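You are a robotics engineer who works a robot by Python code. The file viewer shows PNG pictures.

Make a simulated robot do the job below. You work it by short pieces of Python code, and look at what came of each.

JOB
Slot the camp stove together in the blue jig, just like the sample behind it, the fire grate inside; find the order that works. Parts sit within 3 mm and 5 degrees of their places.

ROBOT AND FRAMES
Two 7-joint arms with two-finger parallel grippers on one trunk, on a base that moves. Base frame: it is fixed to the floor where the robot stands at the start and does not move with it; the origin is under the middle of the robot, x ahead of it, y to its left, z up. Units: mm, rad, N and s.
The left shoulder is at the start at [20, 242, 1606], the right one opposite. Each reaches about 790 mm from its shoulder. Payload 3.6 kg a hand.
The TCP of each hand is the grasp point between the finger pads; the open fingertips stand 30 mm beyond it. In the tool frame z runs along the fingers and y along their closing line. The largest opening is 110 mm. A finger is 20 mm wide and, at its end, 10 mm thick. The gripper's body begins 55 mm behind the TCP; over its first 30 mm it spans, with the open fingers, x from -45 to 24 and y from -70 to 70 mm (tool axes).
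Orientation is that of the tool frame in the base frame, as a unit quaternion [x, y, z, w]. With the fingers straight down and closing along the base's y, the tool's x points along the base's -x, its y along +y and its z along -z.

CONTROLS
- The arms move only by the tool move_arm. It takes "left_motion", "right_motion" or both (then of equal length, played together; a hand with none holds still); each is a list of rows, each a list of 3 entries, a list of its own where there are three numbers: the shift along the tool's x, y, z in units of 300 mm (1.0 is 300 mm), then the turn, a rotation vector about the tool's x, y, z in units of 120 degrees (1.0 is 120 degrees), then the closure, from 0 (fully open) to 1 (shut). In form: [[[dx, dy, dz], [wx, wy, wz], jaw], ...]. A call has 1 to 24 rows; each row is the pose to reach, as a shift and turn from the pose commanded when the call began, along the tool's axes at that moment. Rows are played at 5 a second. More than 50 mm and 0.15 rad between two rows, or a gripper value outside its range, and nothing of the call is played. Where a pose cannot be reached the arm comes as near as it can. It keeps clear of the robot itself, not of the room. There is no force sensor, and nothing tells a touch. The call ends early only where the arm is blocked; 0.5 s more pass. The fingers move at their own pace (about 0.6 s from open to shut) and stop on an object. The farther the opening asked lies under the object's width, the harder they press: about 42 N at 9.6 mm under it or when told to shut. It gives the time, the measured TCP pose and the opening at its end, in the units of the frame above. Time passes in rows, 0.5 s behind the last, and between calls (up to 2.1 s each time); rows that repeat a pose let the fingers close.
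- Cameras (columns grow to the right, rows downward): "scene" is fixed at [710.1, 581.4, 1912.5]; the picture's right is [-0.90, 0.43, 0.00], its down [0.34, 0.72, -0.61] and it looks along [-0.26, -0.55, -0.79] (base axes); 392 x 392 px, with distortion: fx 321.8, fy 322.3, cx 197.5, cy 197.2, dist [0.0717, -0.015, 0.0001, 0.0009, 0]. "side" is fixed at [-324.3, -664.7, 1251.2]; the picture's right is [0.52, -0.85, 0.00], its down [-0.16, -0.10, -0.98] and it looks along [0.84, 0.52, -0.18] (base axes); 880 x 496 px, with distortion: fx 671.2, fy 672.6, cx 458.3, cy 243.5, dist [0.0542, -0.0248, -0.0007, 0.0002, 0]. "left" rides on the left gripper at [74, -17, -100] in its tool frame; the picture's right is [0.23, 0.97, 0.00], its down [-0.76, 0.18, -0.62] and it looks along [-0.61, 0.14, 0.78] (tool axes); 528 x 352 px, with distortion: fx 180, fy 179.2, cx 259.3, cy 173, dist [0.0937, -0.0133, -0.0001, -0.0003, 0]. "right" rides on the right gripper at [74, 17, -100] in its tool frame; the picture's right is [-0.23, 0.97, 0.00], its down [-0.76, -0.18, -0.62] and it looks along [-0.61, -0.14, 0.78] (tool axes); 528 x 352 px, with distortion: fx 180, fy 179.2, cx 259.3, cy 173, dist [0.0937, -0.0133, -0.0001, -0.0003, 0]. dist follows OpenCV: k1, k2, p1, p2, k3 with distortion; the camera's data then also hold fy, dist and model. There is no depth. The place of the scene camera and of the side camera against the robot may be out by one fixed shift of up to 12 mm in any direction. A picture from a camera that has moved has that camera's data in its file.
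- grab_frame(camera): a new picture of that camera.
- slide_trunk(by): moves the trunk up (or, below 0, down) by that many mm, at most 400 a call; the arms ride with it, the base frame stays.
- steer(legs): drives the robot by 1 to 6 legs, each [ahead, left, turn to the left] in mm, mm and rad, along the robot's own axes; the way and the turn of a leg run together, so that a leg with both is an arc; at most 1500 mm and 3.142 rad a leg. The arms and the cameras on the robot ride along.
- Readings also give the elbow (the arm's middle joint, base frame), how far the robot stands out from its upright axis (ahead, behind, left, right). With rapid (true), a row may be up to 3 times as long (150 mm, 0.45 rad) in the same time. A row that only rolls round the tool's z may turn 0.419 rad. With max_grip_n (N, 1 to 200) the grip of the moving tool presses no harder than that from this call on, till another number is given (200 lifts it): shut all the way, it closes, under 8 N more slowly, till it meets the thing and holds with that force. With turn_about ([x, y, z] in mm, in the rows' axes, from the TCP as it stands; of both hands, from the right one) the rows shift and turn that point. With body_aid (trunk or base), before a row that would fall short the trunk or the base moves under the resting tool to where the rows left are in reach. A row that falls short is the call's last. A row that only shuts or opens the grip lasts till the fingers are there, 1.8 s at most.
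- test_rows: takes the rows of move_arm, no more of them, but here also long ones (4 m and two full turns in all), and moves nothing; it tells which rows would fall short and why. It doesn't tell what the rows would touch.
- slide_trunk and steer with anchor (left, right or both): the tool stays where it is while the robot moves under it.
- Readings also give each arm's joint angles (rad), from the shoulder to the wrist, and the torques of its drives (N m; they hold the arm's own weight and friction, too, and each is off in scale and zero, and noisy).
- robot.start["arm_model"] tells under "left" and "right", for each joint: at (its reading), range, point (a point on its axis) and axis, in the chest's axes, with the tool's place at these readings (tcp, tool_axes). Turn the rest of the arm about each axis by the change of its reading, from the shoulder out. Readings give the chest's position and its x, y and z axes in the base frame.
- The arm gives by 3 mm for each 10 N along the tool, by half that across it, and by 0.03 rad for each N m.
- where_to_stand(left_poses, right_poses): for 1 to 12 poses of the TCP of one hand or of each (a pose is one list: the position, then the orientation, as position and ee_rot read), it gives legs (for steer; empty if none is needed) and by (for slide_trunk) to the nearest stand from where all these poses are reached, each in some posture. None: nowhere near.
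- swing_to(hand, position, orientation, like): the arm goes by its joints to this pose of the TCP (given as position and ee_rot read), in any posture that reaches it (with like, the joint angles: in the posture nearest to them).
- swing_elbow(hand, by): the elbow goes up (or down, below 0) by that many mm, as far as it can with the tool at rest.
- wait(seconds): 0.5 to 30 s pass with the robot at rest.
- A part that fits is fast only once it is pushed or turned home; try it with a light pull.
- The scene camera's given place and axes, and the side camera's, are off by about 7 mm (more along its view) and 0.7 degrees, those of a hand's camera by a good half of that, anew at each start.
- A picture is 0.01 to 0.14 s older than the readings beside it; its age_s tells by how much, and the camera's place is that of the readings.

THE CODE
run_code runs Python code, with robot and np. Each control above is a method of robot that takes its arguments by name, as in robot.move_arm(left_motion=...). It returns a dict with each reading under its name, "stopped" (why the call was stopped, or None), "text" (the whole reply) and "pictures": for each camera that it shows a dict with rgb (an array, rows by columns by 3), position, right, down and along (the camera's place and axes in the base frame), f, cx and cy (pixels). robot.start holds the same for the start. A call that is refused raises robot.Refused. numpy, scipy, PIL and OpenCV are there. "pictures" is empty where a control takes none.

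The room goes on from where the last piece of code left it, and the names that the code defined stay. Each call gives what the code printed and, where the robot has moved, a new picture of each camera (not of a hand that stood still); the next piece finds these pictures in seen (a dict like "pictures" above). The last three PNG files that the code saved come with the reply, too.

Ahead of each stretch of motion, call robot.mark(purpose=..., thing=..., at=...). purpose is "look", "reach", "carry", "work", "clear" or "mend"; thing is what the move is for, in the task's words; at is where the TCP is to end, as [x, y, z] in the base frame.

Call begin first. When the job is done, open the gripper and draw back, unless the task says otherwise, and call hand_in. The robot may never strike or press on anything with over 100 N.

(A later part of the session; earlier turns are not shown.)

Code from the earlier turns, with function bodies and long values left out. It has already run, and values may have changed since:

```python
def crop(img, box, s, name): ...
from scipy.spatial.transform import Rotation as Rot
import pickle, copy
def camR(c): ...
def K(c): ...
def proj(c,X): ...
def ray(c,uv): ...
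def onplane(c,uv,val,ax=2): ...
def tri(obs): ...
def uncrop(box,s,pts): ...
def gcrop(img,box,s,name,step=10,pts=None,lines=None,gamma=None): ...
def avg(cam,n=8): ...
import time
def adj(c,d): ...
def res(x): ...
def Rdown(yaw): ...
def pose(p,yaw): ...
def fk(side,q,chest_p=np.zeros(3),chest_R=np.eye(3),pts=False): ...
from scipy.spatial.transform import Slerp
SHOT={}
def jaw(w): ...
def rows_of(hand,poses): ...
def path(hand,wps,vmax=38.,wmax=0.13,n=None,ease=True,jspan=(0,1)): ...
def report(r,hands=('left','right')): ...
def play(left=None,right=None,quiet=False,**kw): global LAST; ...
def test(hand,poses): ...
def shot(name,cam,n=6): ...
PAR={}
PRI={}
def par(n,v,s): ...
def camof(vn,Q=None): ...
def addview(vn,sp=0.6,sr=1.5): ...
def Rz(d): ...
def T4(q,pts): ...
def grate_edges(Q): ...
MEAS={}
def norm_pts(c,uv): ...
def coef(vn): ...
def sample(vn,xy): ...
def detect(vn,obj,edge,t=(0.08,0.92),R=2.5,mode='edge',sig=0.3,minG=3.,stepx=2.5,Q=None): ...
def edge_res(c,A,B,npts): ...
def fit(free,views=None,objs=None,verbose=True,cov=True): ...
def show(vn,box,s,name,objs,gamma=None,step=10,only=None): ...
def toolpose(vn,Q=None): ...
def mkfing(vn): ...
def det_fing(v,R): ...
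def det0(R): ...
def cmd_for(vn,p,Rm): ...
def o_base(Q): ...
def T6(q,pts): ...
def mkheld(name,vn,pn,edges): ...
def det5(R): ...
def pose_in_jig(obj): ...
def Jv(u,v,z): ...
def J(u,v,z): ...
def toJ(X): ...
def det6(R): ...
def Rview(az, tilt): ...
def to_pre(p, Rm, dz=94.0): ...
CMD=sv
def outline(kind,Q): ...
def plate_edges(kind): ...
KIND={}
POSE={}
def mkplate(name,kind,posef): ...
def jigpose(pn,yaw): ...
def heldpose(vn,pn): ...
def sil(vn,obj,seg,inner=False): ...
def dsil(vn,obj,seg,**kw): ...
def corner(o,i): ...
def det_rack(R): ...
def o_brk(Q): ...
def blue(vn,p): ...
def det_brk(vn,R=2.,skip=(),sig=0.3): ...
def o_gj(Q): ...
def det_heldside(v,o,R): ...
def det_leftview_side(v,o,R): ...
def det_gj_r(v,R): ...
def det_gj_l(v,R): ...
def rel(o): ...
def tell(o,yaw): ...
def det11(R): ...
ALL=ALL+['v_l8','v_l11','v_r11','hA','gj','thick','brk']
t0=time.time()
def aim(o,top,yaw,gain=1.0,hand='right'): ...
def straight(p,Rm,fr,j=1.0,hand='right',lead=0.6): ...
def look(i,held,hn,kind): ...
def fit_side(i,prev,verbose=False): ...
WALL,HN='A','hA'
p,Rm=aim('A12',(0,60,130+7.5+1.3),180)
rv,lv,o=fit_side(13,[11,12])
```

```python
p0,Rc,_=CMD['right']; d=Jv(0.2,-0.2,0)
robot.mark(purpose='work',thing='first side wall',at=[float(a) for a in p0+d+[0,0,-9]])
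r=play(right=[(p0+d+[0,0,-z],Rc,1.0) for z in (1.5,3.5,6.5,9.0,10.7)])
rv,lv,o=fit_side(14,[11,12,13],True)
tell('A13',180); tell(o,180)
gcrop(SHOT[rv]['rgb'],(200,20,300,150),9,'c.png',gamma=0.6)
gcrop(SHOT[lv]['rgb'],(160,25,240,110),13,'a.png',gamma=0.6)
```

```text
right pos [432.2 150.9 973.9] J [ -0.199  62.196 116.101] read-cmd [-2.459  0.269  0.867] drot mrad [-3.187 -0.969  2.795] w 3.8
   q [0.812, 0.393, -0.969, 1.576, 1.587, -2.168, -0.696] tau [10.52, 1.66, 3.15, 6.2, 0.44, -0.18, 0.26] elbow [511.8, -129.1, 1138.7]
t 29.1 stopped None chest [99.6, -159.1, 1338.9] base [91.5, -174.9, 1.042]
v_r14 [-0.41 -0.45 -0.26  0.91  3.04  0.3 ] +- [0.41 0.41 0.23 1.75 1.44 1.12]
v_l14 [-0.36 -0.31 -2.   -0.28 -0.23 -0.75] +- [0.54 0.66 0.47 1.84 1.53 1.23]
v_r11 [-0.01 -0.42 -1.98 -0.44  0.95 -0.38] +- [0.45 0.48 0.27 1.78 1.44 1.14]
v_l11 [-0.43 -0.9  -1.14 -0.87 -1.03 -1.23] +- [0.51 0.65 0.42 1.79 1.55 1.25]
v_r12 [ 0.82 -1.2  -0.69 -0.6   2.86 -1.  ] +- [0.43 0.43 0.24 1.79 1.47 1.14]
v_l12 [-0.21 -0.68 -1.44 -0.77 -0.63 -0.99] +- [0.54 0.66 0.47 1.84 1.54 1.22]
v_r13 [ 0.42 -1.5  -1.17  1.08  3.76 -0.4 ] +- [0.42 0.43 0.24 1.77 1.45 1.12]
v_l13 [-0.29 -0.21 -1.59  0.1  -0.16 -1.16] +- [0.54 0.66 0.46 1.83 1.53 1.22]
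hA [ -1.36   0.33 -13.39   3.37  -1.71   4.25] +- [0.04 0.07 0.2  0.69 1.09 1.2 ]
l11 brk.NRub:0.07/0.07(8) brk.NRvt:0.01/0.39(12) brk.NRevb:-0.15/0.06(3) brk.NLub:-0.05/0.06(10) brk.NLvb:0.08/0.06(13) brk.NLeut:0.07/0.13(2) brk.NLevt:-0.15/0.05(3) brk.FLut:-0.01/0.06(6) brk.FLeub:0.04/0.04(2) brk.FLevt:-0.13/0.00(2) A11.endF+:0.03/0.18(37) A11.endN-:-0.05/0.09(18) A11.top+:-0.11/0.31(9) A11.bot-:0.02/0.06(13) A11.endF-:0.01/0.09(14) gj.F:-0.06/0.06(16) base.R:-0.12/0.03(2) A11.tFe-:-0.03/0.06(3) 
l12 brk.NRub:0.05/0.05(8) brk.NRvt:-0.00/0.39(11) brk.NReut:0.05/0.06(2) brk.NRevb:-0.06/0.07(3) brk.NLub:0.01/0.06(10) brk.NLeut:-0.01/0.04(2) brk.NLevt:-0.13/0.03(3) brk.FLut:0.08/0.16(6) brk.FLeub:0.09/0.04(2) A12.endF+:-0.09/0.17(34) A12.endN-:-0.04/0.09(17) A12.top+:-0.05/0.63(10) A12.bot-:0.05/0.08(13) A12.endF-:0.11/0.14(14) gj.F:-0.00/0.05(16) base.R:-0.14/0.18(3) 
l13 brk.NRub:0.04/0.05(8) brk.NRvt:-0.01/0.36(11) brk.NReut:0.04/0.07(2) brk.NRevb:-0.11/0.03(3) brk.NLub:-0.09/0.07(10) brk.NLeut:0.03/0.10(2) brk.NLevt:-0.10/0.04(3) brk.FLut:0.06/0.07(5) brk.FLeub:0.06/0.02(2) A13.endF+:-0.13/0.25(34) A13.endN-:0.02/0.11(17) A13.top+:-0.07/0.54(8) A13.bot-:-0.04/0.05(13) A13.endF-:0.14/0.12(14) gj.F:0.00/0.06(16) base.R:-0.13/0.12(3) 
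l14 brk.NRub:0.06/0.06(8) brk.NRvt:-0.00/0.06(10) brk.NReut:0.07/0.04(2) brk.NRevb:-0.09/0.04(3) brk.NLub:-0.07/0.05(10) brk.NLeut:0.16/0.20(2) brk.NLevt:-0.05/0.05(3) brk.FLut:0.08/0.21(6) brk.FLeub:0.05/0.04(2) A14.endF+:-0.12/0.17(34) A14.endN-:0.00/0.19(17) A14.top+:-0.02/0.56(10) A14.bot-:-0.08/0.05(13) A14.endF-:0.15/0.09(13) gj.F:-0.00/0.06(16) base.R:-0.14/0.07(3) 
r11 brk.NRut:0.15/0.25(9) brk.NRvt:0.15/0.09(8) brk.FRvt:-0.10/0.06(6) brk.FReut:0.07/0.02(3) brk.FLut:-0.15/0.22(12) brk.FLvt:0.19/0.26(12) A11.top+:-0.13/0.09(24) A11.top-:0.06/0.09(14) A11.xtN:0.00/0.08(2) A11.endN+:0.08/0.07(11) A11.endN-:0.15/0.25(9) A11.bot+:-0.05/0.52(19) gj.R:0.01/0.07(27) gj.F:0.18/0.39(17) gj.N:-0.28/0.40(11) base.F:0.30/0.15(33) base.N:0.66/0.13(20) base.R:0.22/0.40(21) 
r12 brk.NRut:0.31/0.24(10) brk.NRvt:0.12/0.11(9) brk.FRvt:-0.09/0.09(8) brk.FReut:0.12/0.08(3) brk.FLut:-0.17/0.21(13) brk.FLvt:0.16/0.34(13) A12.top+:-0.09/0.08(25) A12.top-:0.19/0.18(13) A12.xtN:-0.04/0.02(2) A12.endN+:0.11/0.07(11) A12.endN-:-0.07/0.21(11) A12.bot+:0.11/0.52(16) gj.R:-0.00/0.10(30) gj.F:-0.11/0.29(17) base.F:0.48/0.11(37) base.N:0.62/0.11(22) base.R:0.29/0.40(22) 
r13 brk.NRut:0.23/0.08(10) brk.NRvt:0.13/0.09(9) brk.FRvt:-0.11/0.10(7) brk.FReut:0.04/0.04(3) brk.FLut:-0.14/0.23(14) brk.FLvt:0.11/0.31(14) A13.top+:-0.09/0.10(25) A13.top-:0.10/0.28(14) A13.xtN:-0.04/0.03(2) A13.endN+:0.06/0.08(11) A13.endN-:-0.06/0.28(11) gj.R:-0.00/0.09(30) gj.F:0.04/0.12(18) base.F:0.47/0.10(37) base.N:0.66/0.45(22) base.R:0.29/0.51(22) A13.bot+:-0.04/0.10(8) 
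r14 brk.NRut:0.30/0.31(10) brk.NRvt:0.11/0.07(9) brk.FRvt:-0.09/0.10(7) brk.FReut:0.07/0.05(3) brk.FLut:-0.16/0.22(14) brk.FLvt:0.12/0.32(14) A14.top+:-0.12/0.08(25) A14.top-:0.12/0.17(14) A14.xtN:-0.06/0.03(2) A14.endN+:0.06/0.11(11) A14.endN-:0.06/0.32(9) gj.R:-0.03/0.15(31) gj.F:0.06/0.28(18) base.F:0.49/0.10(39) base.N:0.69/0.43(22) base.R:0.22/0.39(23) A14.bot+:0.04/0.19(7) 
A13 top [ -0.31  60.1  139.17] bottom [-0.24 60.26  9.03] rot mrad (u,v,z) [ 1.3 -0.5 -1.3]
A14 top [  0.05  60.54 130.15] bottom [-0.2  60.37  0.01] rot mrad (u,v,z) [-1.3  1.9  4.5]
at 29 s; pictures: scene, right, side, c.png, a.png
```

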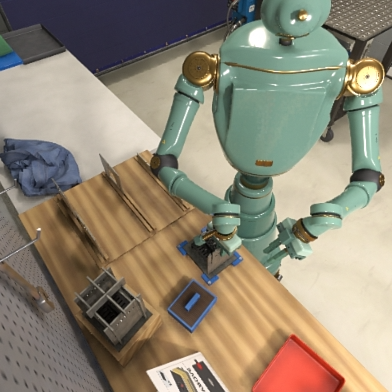

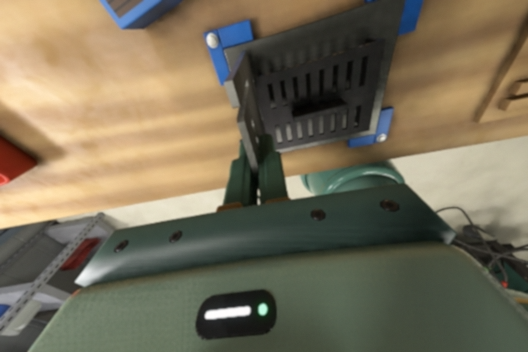

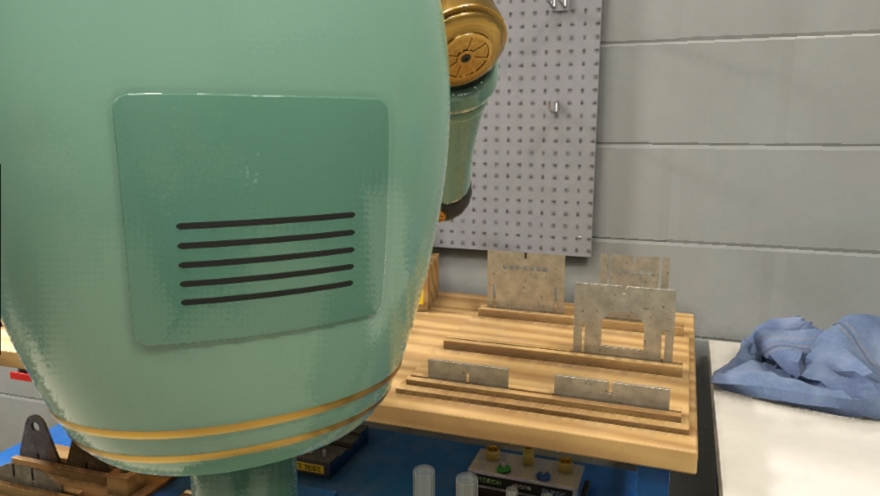

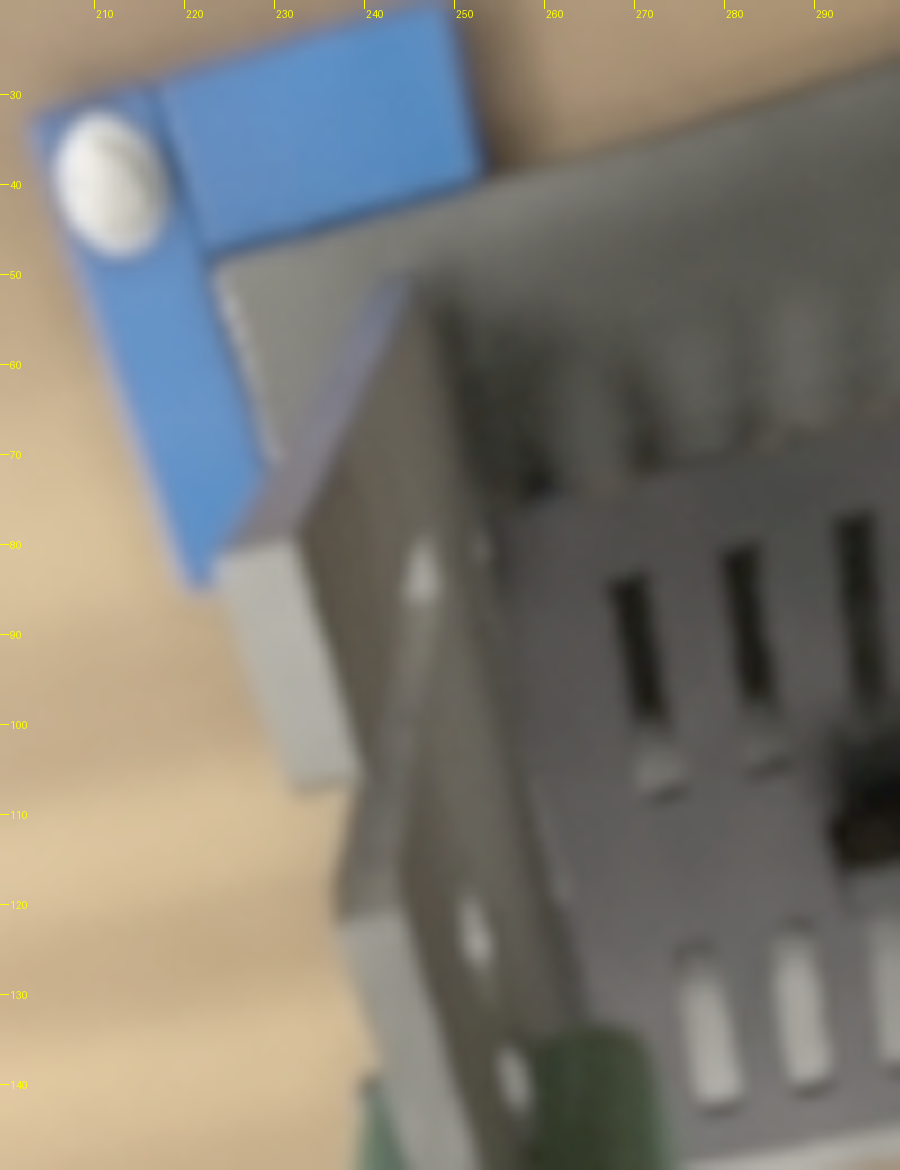

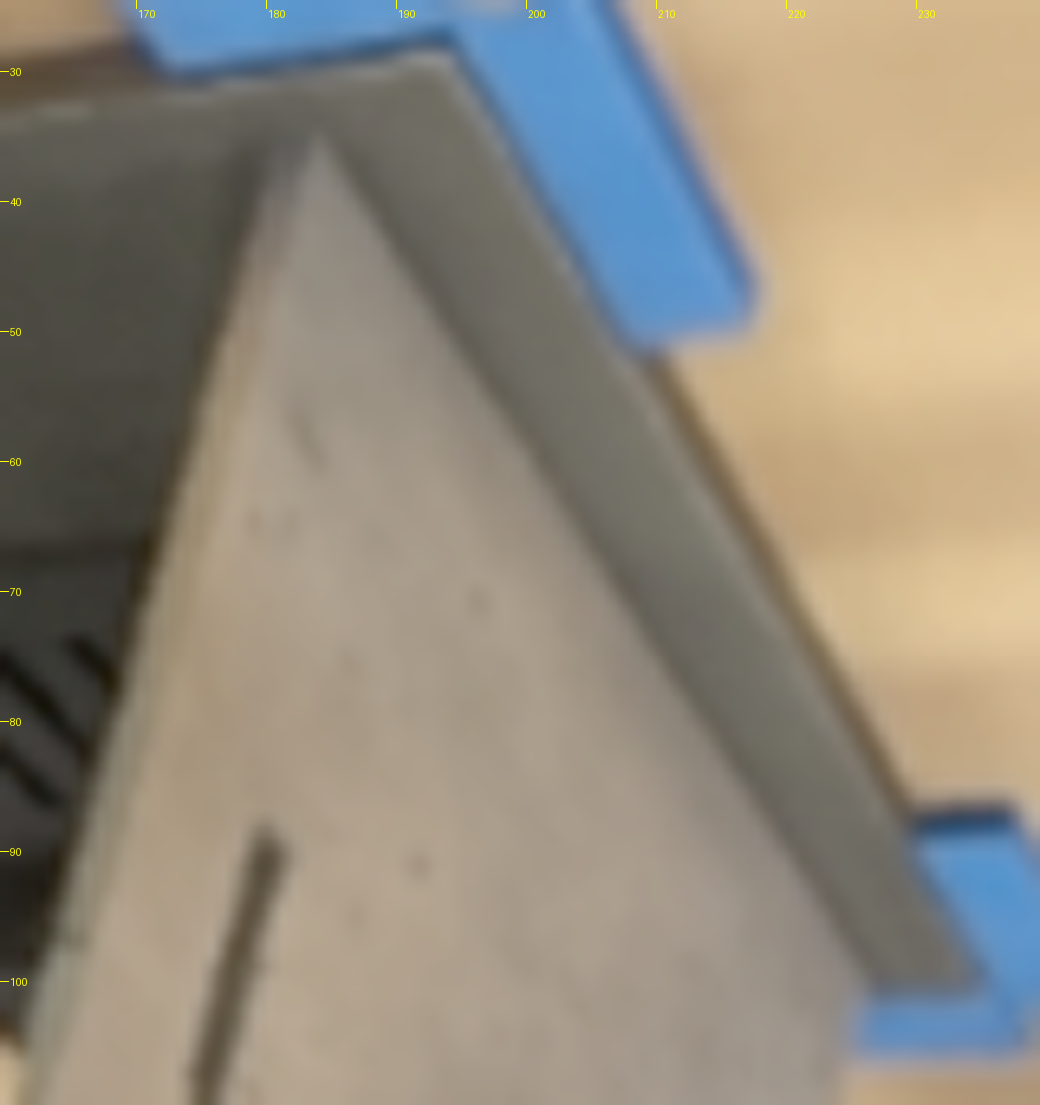

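```python
def release(thing,rise,unload=1.4,w=24,side=(0,0,0)):
    p0,Rc,_=CMD['right']; p1=p0+[0,0,unload]; pe=p1+[0,0,rise]+Jv(*side)
    robot.mark(purpose='clear',thing=thing,at=[float(a) for a in pe])
    ps=[(p1,Rc,1.0),(p1,Rc,jaw(8)),(p1+[0,0,3],Rc,jaw(w))]
    sv=copy.deepcopy(CMD['right']); CMD['right']=list(ps[-1])
    ps+=path('right',[(p1+[0,0,rise*0.85],Rc,jaw(w)),(pe,Rc,jaw(w))],vmax=24,ease=False); CMD['right']=sv
    return play(right=ps)
r=release('first side wall',64,side=(3,-6,0))
shot('r15','right'); addview('r15',1.5,3); shot('l15','left'); addview('l15',1.5,3)
par('jA',[0,60.2,130.1,0,0,0],[0.5,3,0.3,30,2,6]); mkplate('jA','side',jigpose('jA',180))
for v in ('r15','l15'):
    det_brk(v,3.5); fit(['v_'+v],views=[v],objs=['brk'],verbose=False); det_brk(v,1.5); fit(['v_'+v],views=[v],objs=['brk'],verbose=False)
show('l15',(130,20,260,170),7,'a.png',['jA'])
show('r15',(180,0,400,215),5,'b.png',['jA'],gamma=0.7)
```

```text
right pos [ 436.5  146.2 1036.7] J [  2.92   56.642 178.901] read-cmd [-2.444  0.73  -1.733] drot mrad [-1.434  1.251  2.798] w 23.9
   q [0.935, 0.452, -0.991, 1.693, 1.834, -2.323, -0.506] tau [12.09, 0.96, 4.35, 5.07, 0.41, -0.17, 0.15] elbow [538.2, -119.7, 1168.1]
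t 31.0 stopped None chest [100.6, -159.4, 1339.5] base [91.5, -174.9, 1.042]
at 31 s; pictures: scene, right, side, a.png, b.png
```

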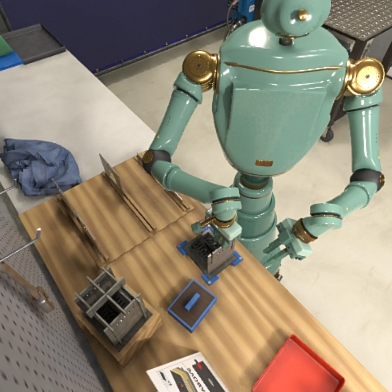

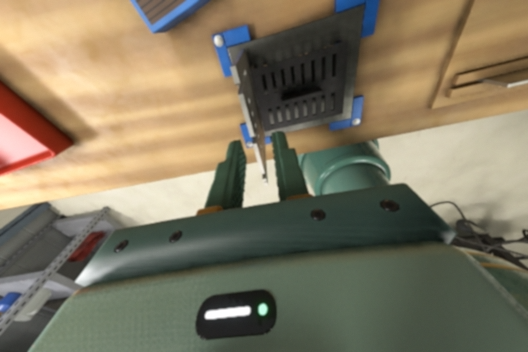

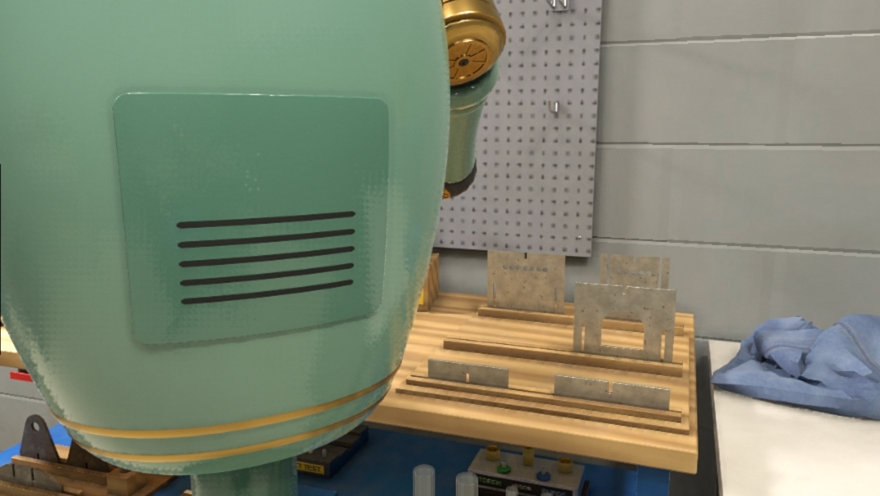

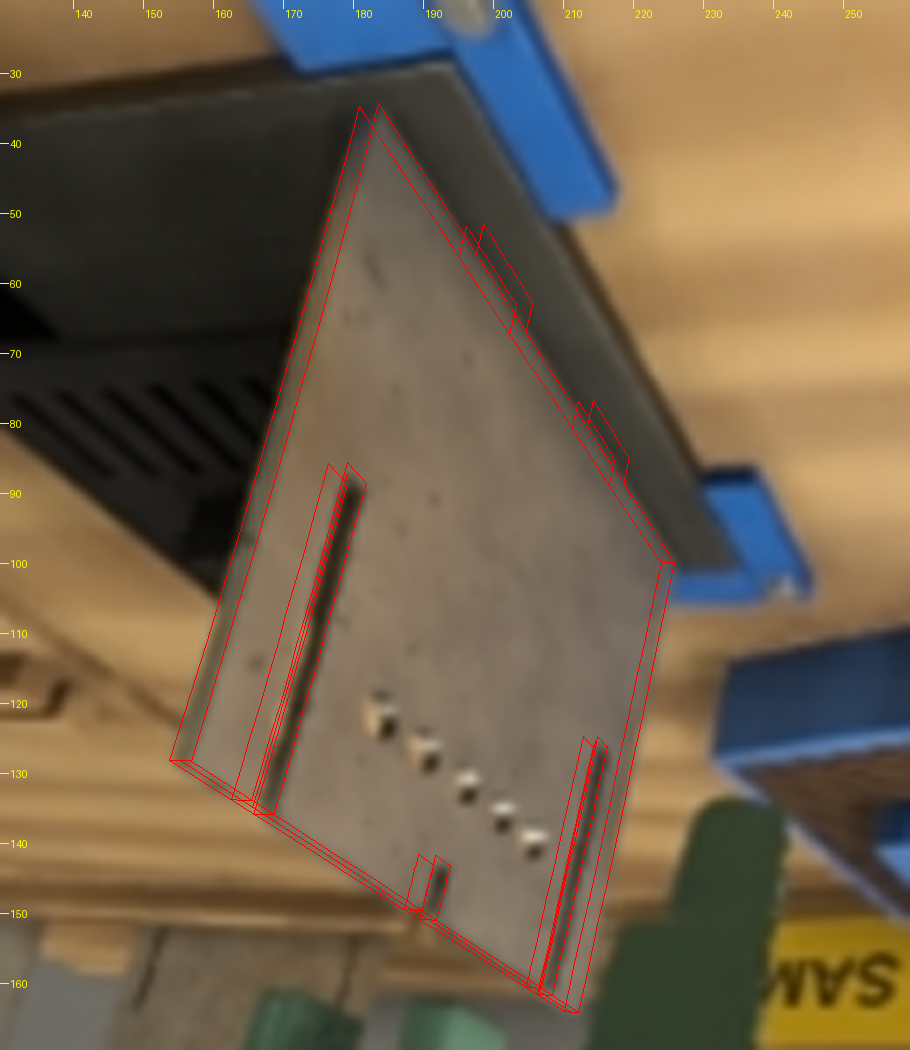

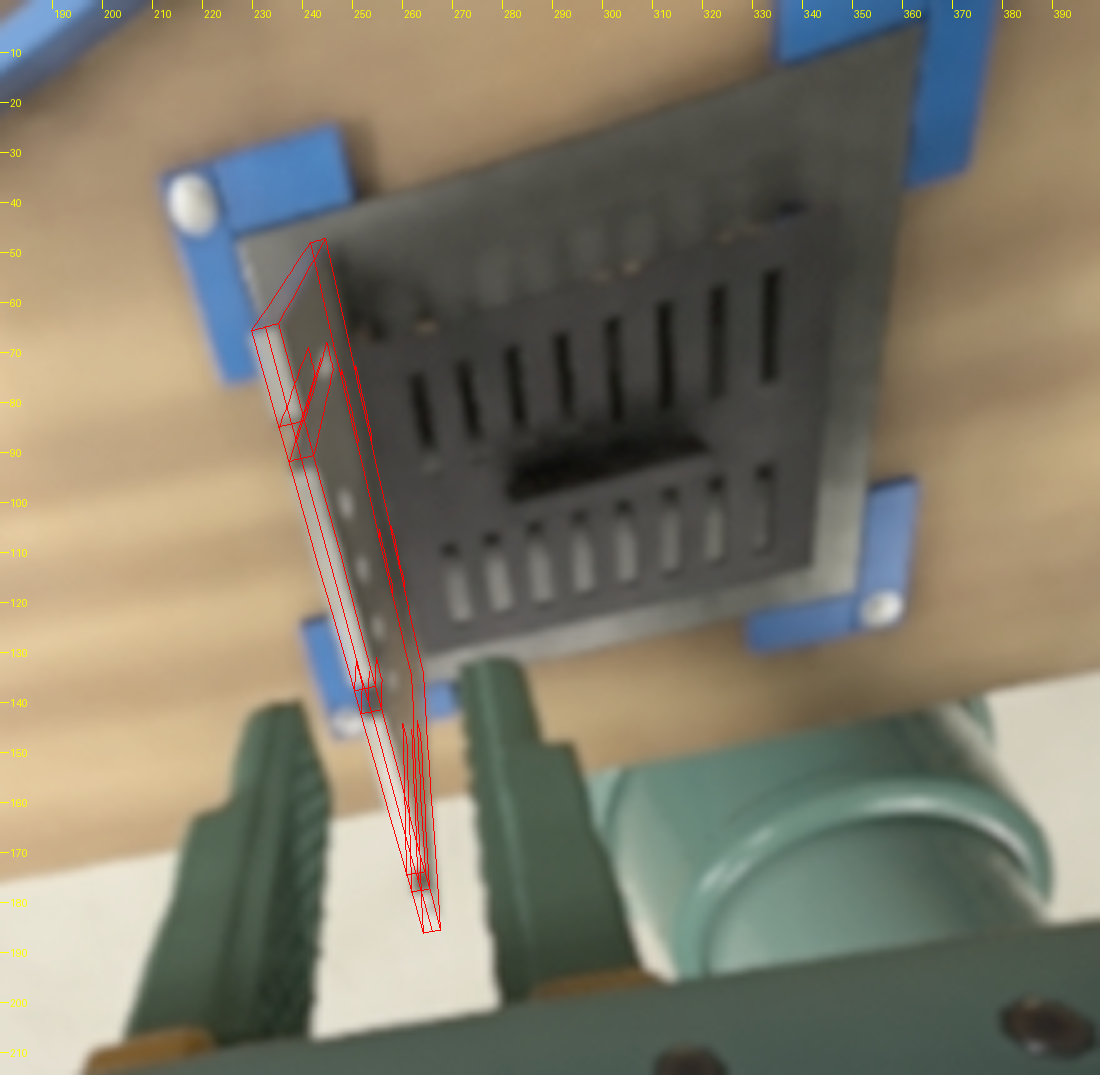

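```python
pAc,RAc,_=SHOT['r10']['cmd']['right']; OFF=pAc-J(*(PAR['pA'][:3]-[0,1.36,13.4])); print('cmd offset J',OFF@Rz(PAR['jig'][3]),PAR['pA'])
RR=Rdown(PAR['jig'][3]+90); print(1000*(RAc*RR.inv()).as_rotvec())
def reach(thing,top,depth,w=26,via=None,hz=60):
    p0,Rc,_=CMD['right']; pg=J(top[0],top[1],top[2]-depth)+OFF; sl=Slerp([0,1],Rot.concatenate([Rc,RR])); pa=pg+[0,0,depth+30+hz*0.35]
    wps=via or [(0.5*(p0+pa)+[0,0,22],sl(0.55),jaw(w))]
    dirn=(p0-pa); dirn[2]=0; dirn/=np.linalg.norm(dirn)
    wps=wps+[(pa+dirn*28+[0,0,20],RR,jaw(w)),(pa,RR,jaw(w)),(pg+[0,0,depth+5],RR,jaw(w)),(pg,RR,jaw(w))]
    ps=path('right',wps,vmax=36); print(len(ps)); t=test('right',ps)
    return ps,pg,'every row' in t['text']
ps,pg,ok=reach('second side wall',(309,-490.3,137.5),13)
print(np.round([toJ(p[0]) for p in ps],1))
```

```text
cmd offset J [0.461 2.07  0.397] [ 110.237 -289.781  137.541    0.835    4.569    2.205]
[-0.    -0.     3.567]
20
every row is in reach
[[   9.8   47.   181.8]
 [  23.9   21.9  185.3]
 [  42.6  -11.6  189.8]
 [  61.4  -45.2  194. ]
 [  80.2  -78.7  197.8]
 [  99.  -112.3  201.1]
 [ 117.8 -145.8  203.7]
 [ 136.6 -179.4  205.6]
 [ 155.4 -213.   206.7]
 [ 174.4 -247.   207.2]
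 [ 193.9 -281.8  207.7]
 [ 213.5 -316.9  208.1]
 [ 233.1 -351.7  208.4]
 [ 252.2 -385.9  208.6]
 [ 270.7 -419.   208.8]
 [ 288.3 -450.3  208.9]
 [ 306.3 -482.6  199.1]
 [ 309.5 -488.2  164.9]
 [ 309.5 -488.2  134.5]
 [ 309.5 -488.2  124.9]]
at 31 s; pictures: scene, side
```

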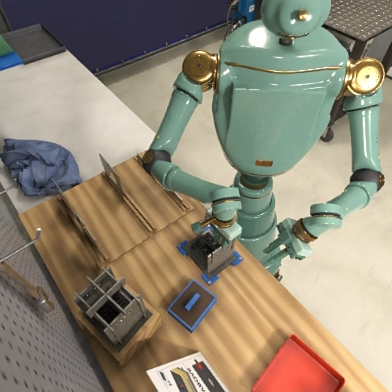

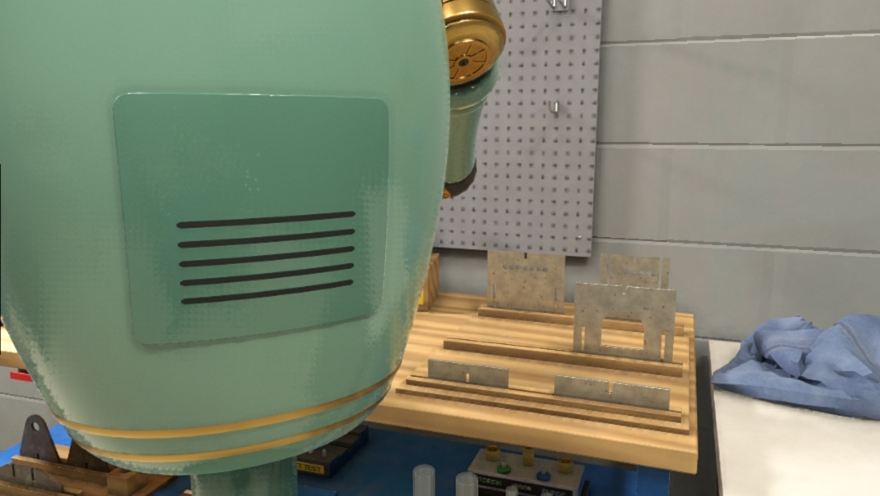

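```python
def reach(thing,top,depth,w=36,mid=None,clear=20,vmax=38):
    p0,Rc,_=CMD['right']; pg=J(top[0],top[1],top[2]-depth)+OFF; sl=Slerp([0,1],Rot.concatenate([Rc,RR])); pa=pg+[0,0,depth+30+clear]
    dirn=(p0-pa); dirn[2]=0; dirn/=np.linalg.norm(dirn)
    wps=[(0.5*(p0+pa)+[0,0,20] if mid is None else J(*mid)+OFF,sl(0.55),jaw(w)),(pa+dirn*30+[0,0,14],RR,jaw(w)),(pa,RR,jaw(w))]
    ps=path('right',wps,vmax=vmax)
    ps+=[(pa+f*(pg-pa),RR,jaw(w+f*(20-w))) for f in (0.25,0.58,0.86,1.0)]
    print(len(ps)); t=test('right',ps)
    return ps,pg,'every row' in t['text']
ps,pg,ok=reach('second side wall',(309,-490.3,137.5),13)
if ok and len(ps)<=24:
    robot.mark(purpose='reach',thing='second side wall',at=[float(a) for a in pg])
    r=play(right=ps)
    shot('r16','right'); addview('r16',1.5,3); mkfing('r16'); shot('sd16','side'); shot('l16','left'); addview('l16',1.5,3)
    par('hB',[-1,0,-13,0,0,0],[3,3,3,10,30,10]); mkplate('B16','side',heldpose('r16','hB'))
    show('r16',(190,20,330,215),6,'b.png',['B16'],gamma=0.7)
    gcrop(SHOT['r16']['rgb'],(190,20,330,215),6,'a.png',gamma=0.7)
```

```text
21
every row is in reach
right pos [ 859.4 -314.5  983.9] J [ 310.056 -488.112  126.101] read-cmd [0.553 0.25  1.204] drot mrad [-2.809 -0.323  1.732] w 19.6
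   q [0.368, 1.431, -0.759, 0.876, 2.135, -1.365, -1.038] tau [5.4, 22.82, 3.48, -1.94, 0.3, -0.25, 0.21] elbow [602.7, -388.0, 1287.2]
t 36.5 stopped None chest [100.9, -159.9, 1339.8] base [91.5, -174.9, 1.042]
at 36 s; pictures: scene, right, side, b.png, a.png
```

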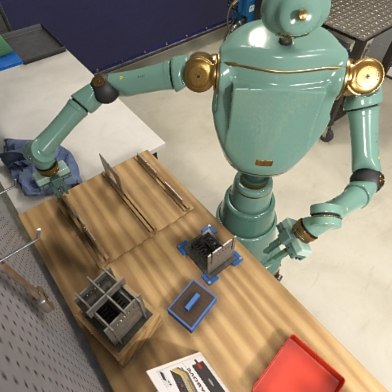

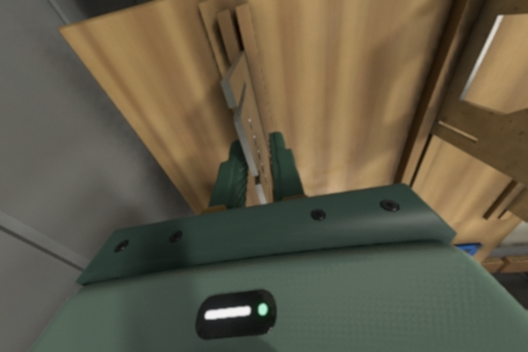

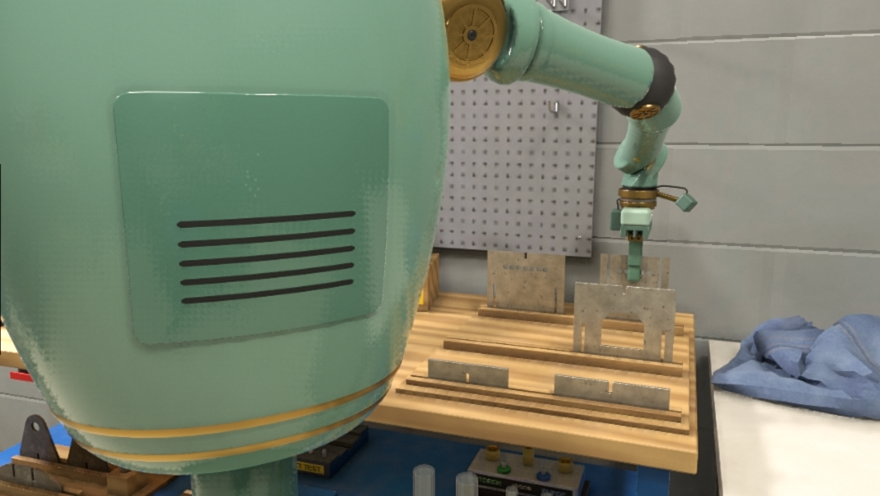

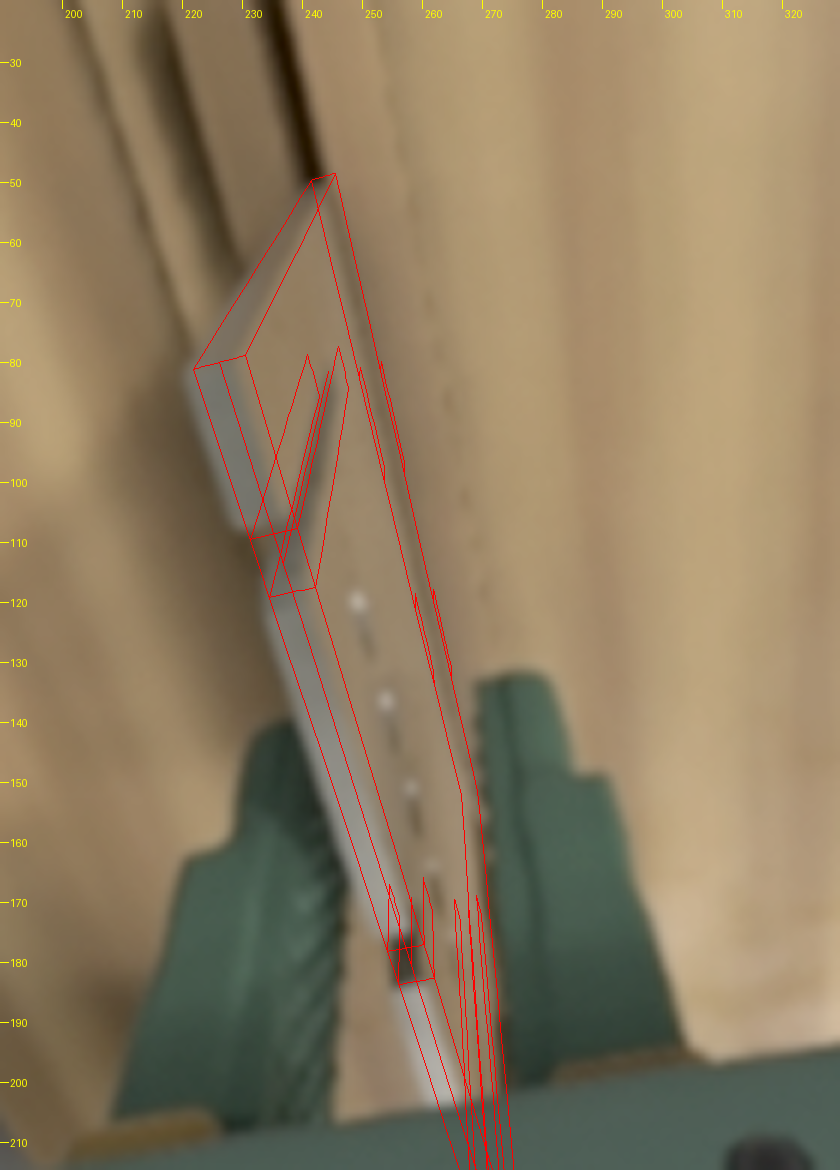

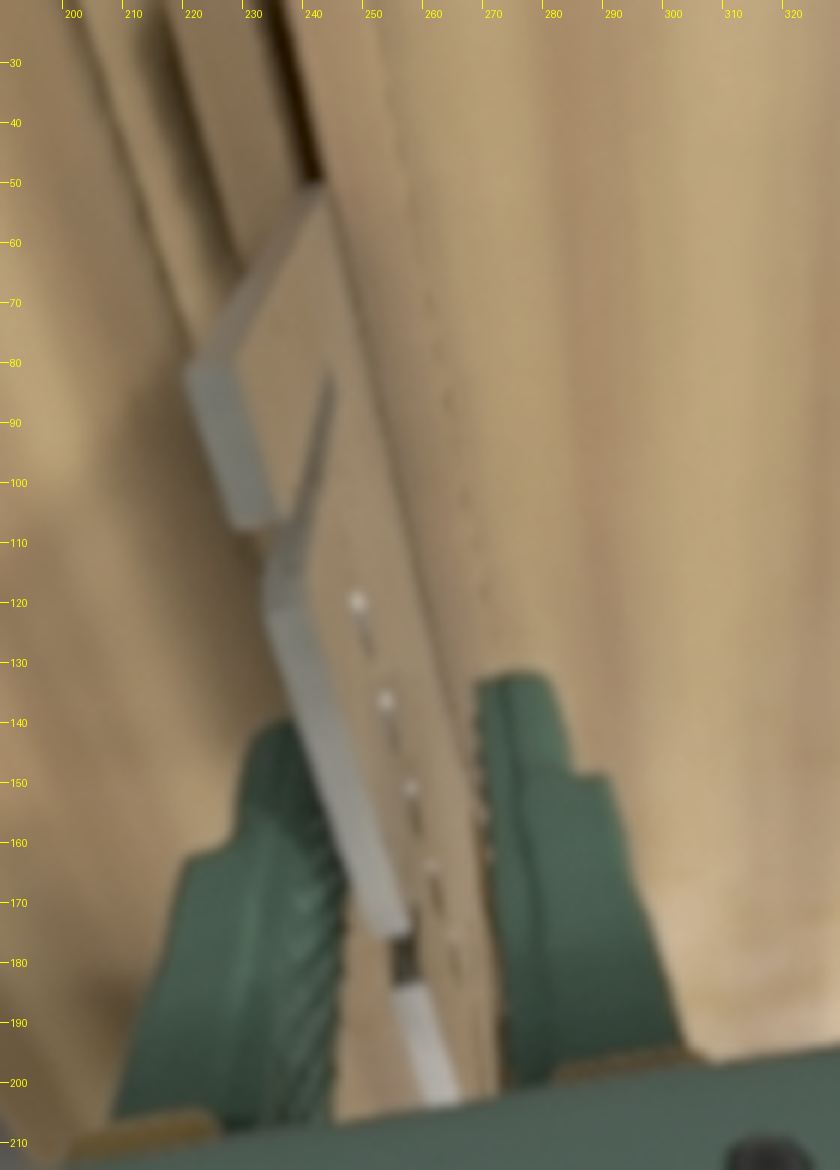

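```python
p0,Rc,_=CMD['right']; p0=p0+Jv(1.0,0,0)
r=play(right=[(p0,Rc,1.0)])
assert 3<r['right_width']<5
R1=SHOT['r13']['cmd']['right'][1]; sl=Slerp([0,1],Rot.concatenate([Rc,R1]))
pj=SHOT['r13']['cmd']['right'][0]+Jv(0,-122.5,11)
print('hover J',toJ(pj))
ps=path('right',[(p0+[0,0,30],Rc,1.),(J(275,-455,176)+OFF,sl(0.05),1.),(J(150,-290,182)+OFF,sl(0.55),1.),(pj+Jv(14,-40,26),sl(0.98),1.),(pj,R1,1.)],vmax=36)
print(len(ps)); t=test('right',ps); print(np.round([toJ(p[0]) for p in ps],1))
if 'every row' in t['text']:
    robot.mark(purpose='carry',thing='second side wall',at=[float(a) for a in J(0,-60,117)])
    r=play(right=ps)
    par('hB',[-1.2,0.33,-12.5,3.4,0,4.2],[3,0.15,3,1.5,30,1.5])
    rv,lv,o=look(17,'B','hB','side')
    show(rv,(120,0,330,215),6,'b.png',[o,'jA','base','brk','gj'],gamma=0.7)
    show(lv,(60,0,260,170),7,'c.png',[o,'jA','base','brk','gj'],gamma=0.7)
    gcrop(SHOT[rv]['rgb'],(190,10,320,150),9,'a.png',gamma=0.7)
```

```text
right pos [ 860.6 -313.5  982.1] J [ 311.452 -487.411  124.301] read-cmd [ 0.779  1.023 -0.596] drot mrad [-4.052 -1.89   1.732] w 3.8
   q [0.377, 1.424, -0.756, 0.867, 2.128, -1.372, -1.037] tau [5.01, 23.43, 3.43, -0.41, 0.45, -0.22, 0.11] elbow [599.3, -383.6, 1284.2]
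t 37.0 stopped None chest [100.3, -158.8, 1340.3] base [91.5, -174.9, 1.042]
hover J [  1.934 -60.925 136.935]
18
every row is in reach
[[ 310.5 -488.2  135.7]
 [ 309.5 -487.3  158.7]
 [ 283.7 -461.7  174.7]
 [ 260.2 -435.3  177.8]
 [ 238.8 -408.8  179.5]
 [ 218.  -381.4  180.8]
 [ 197.6 -353.3  181.7]
 [ 177.2 -324.9  182.2]
 [ 156.6 -296.3  182.4]
 [ 135.  -267.6  182.2]
 [ 111.8 -238.4  181. ]
 [  88.  -208.7  178.9]
 [  64.9 -178.9  175.9]
 [  43.7 -149.1  171.8]
 [  25.4 -119.5  166.7]
 [  11.4  -90.3  158.7]
 [   4.1  -68.3  142.7]
 [   1.9  -60.9  136.9]]
right pos [461.2  31.5 991.4] J [  0.907 -60.67  133.601] read-cmd [-1.058  0.014 -3.333] drot mrad [0.319 3.471 2.801] w 3.8
   q [0.646, 0.768, -0.915, 2.042, 1.698, -2.164, -0.595] tau [9.94, 6.1, 5.4, 7.22, 0.32, -0.13, 0.14] elbow [565.8, -239.2, 1148.5]
t 41.7 stopped None chest [100.4, -158.4, 1340.3] base [91.5, -174.9, 1.042]
at 42 s; pictures: scene, right, side, b.png, c.png, a.png
```

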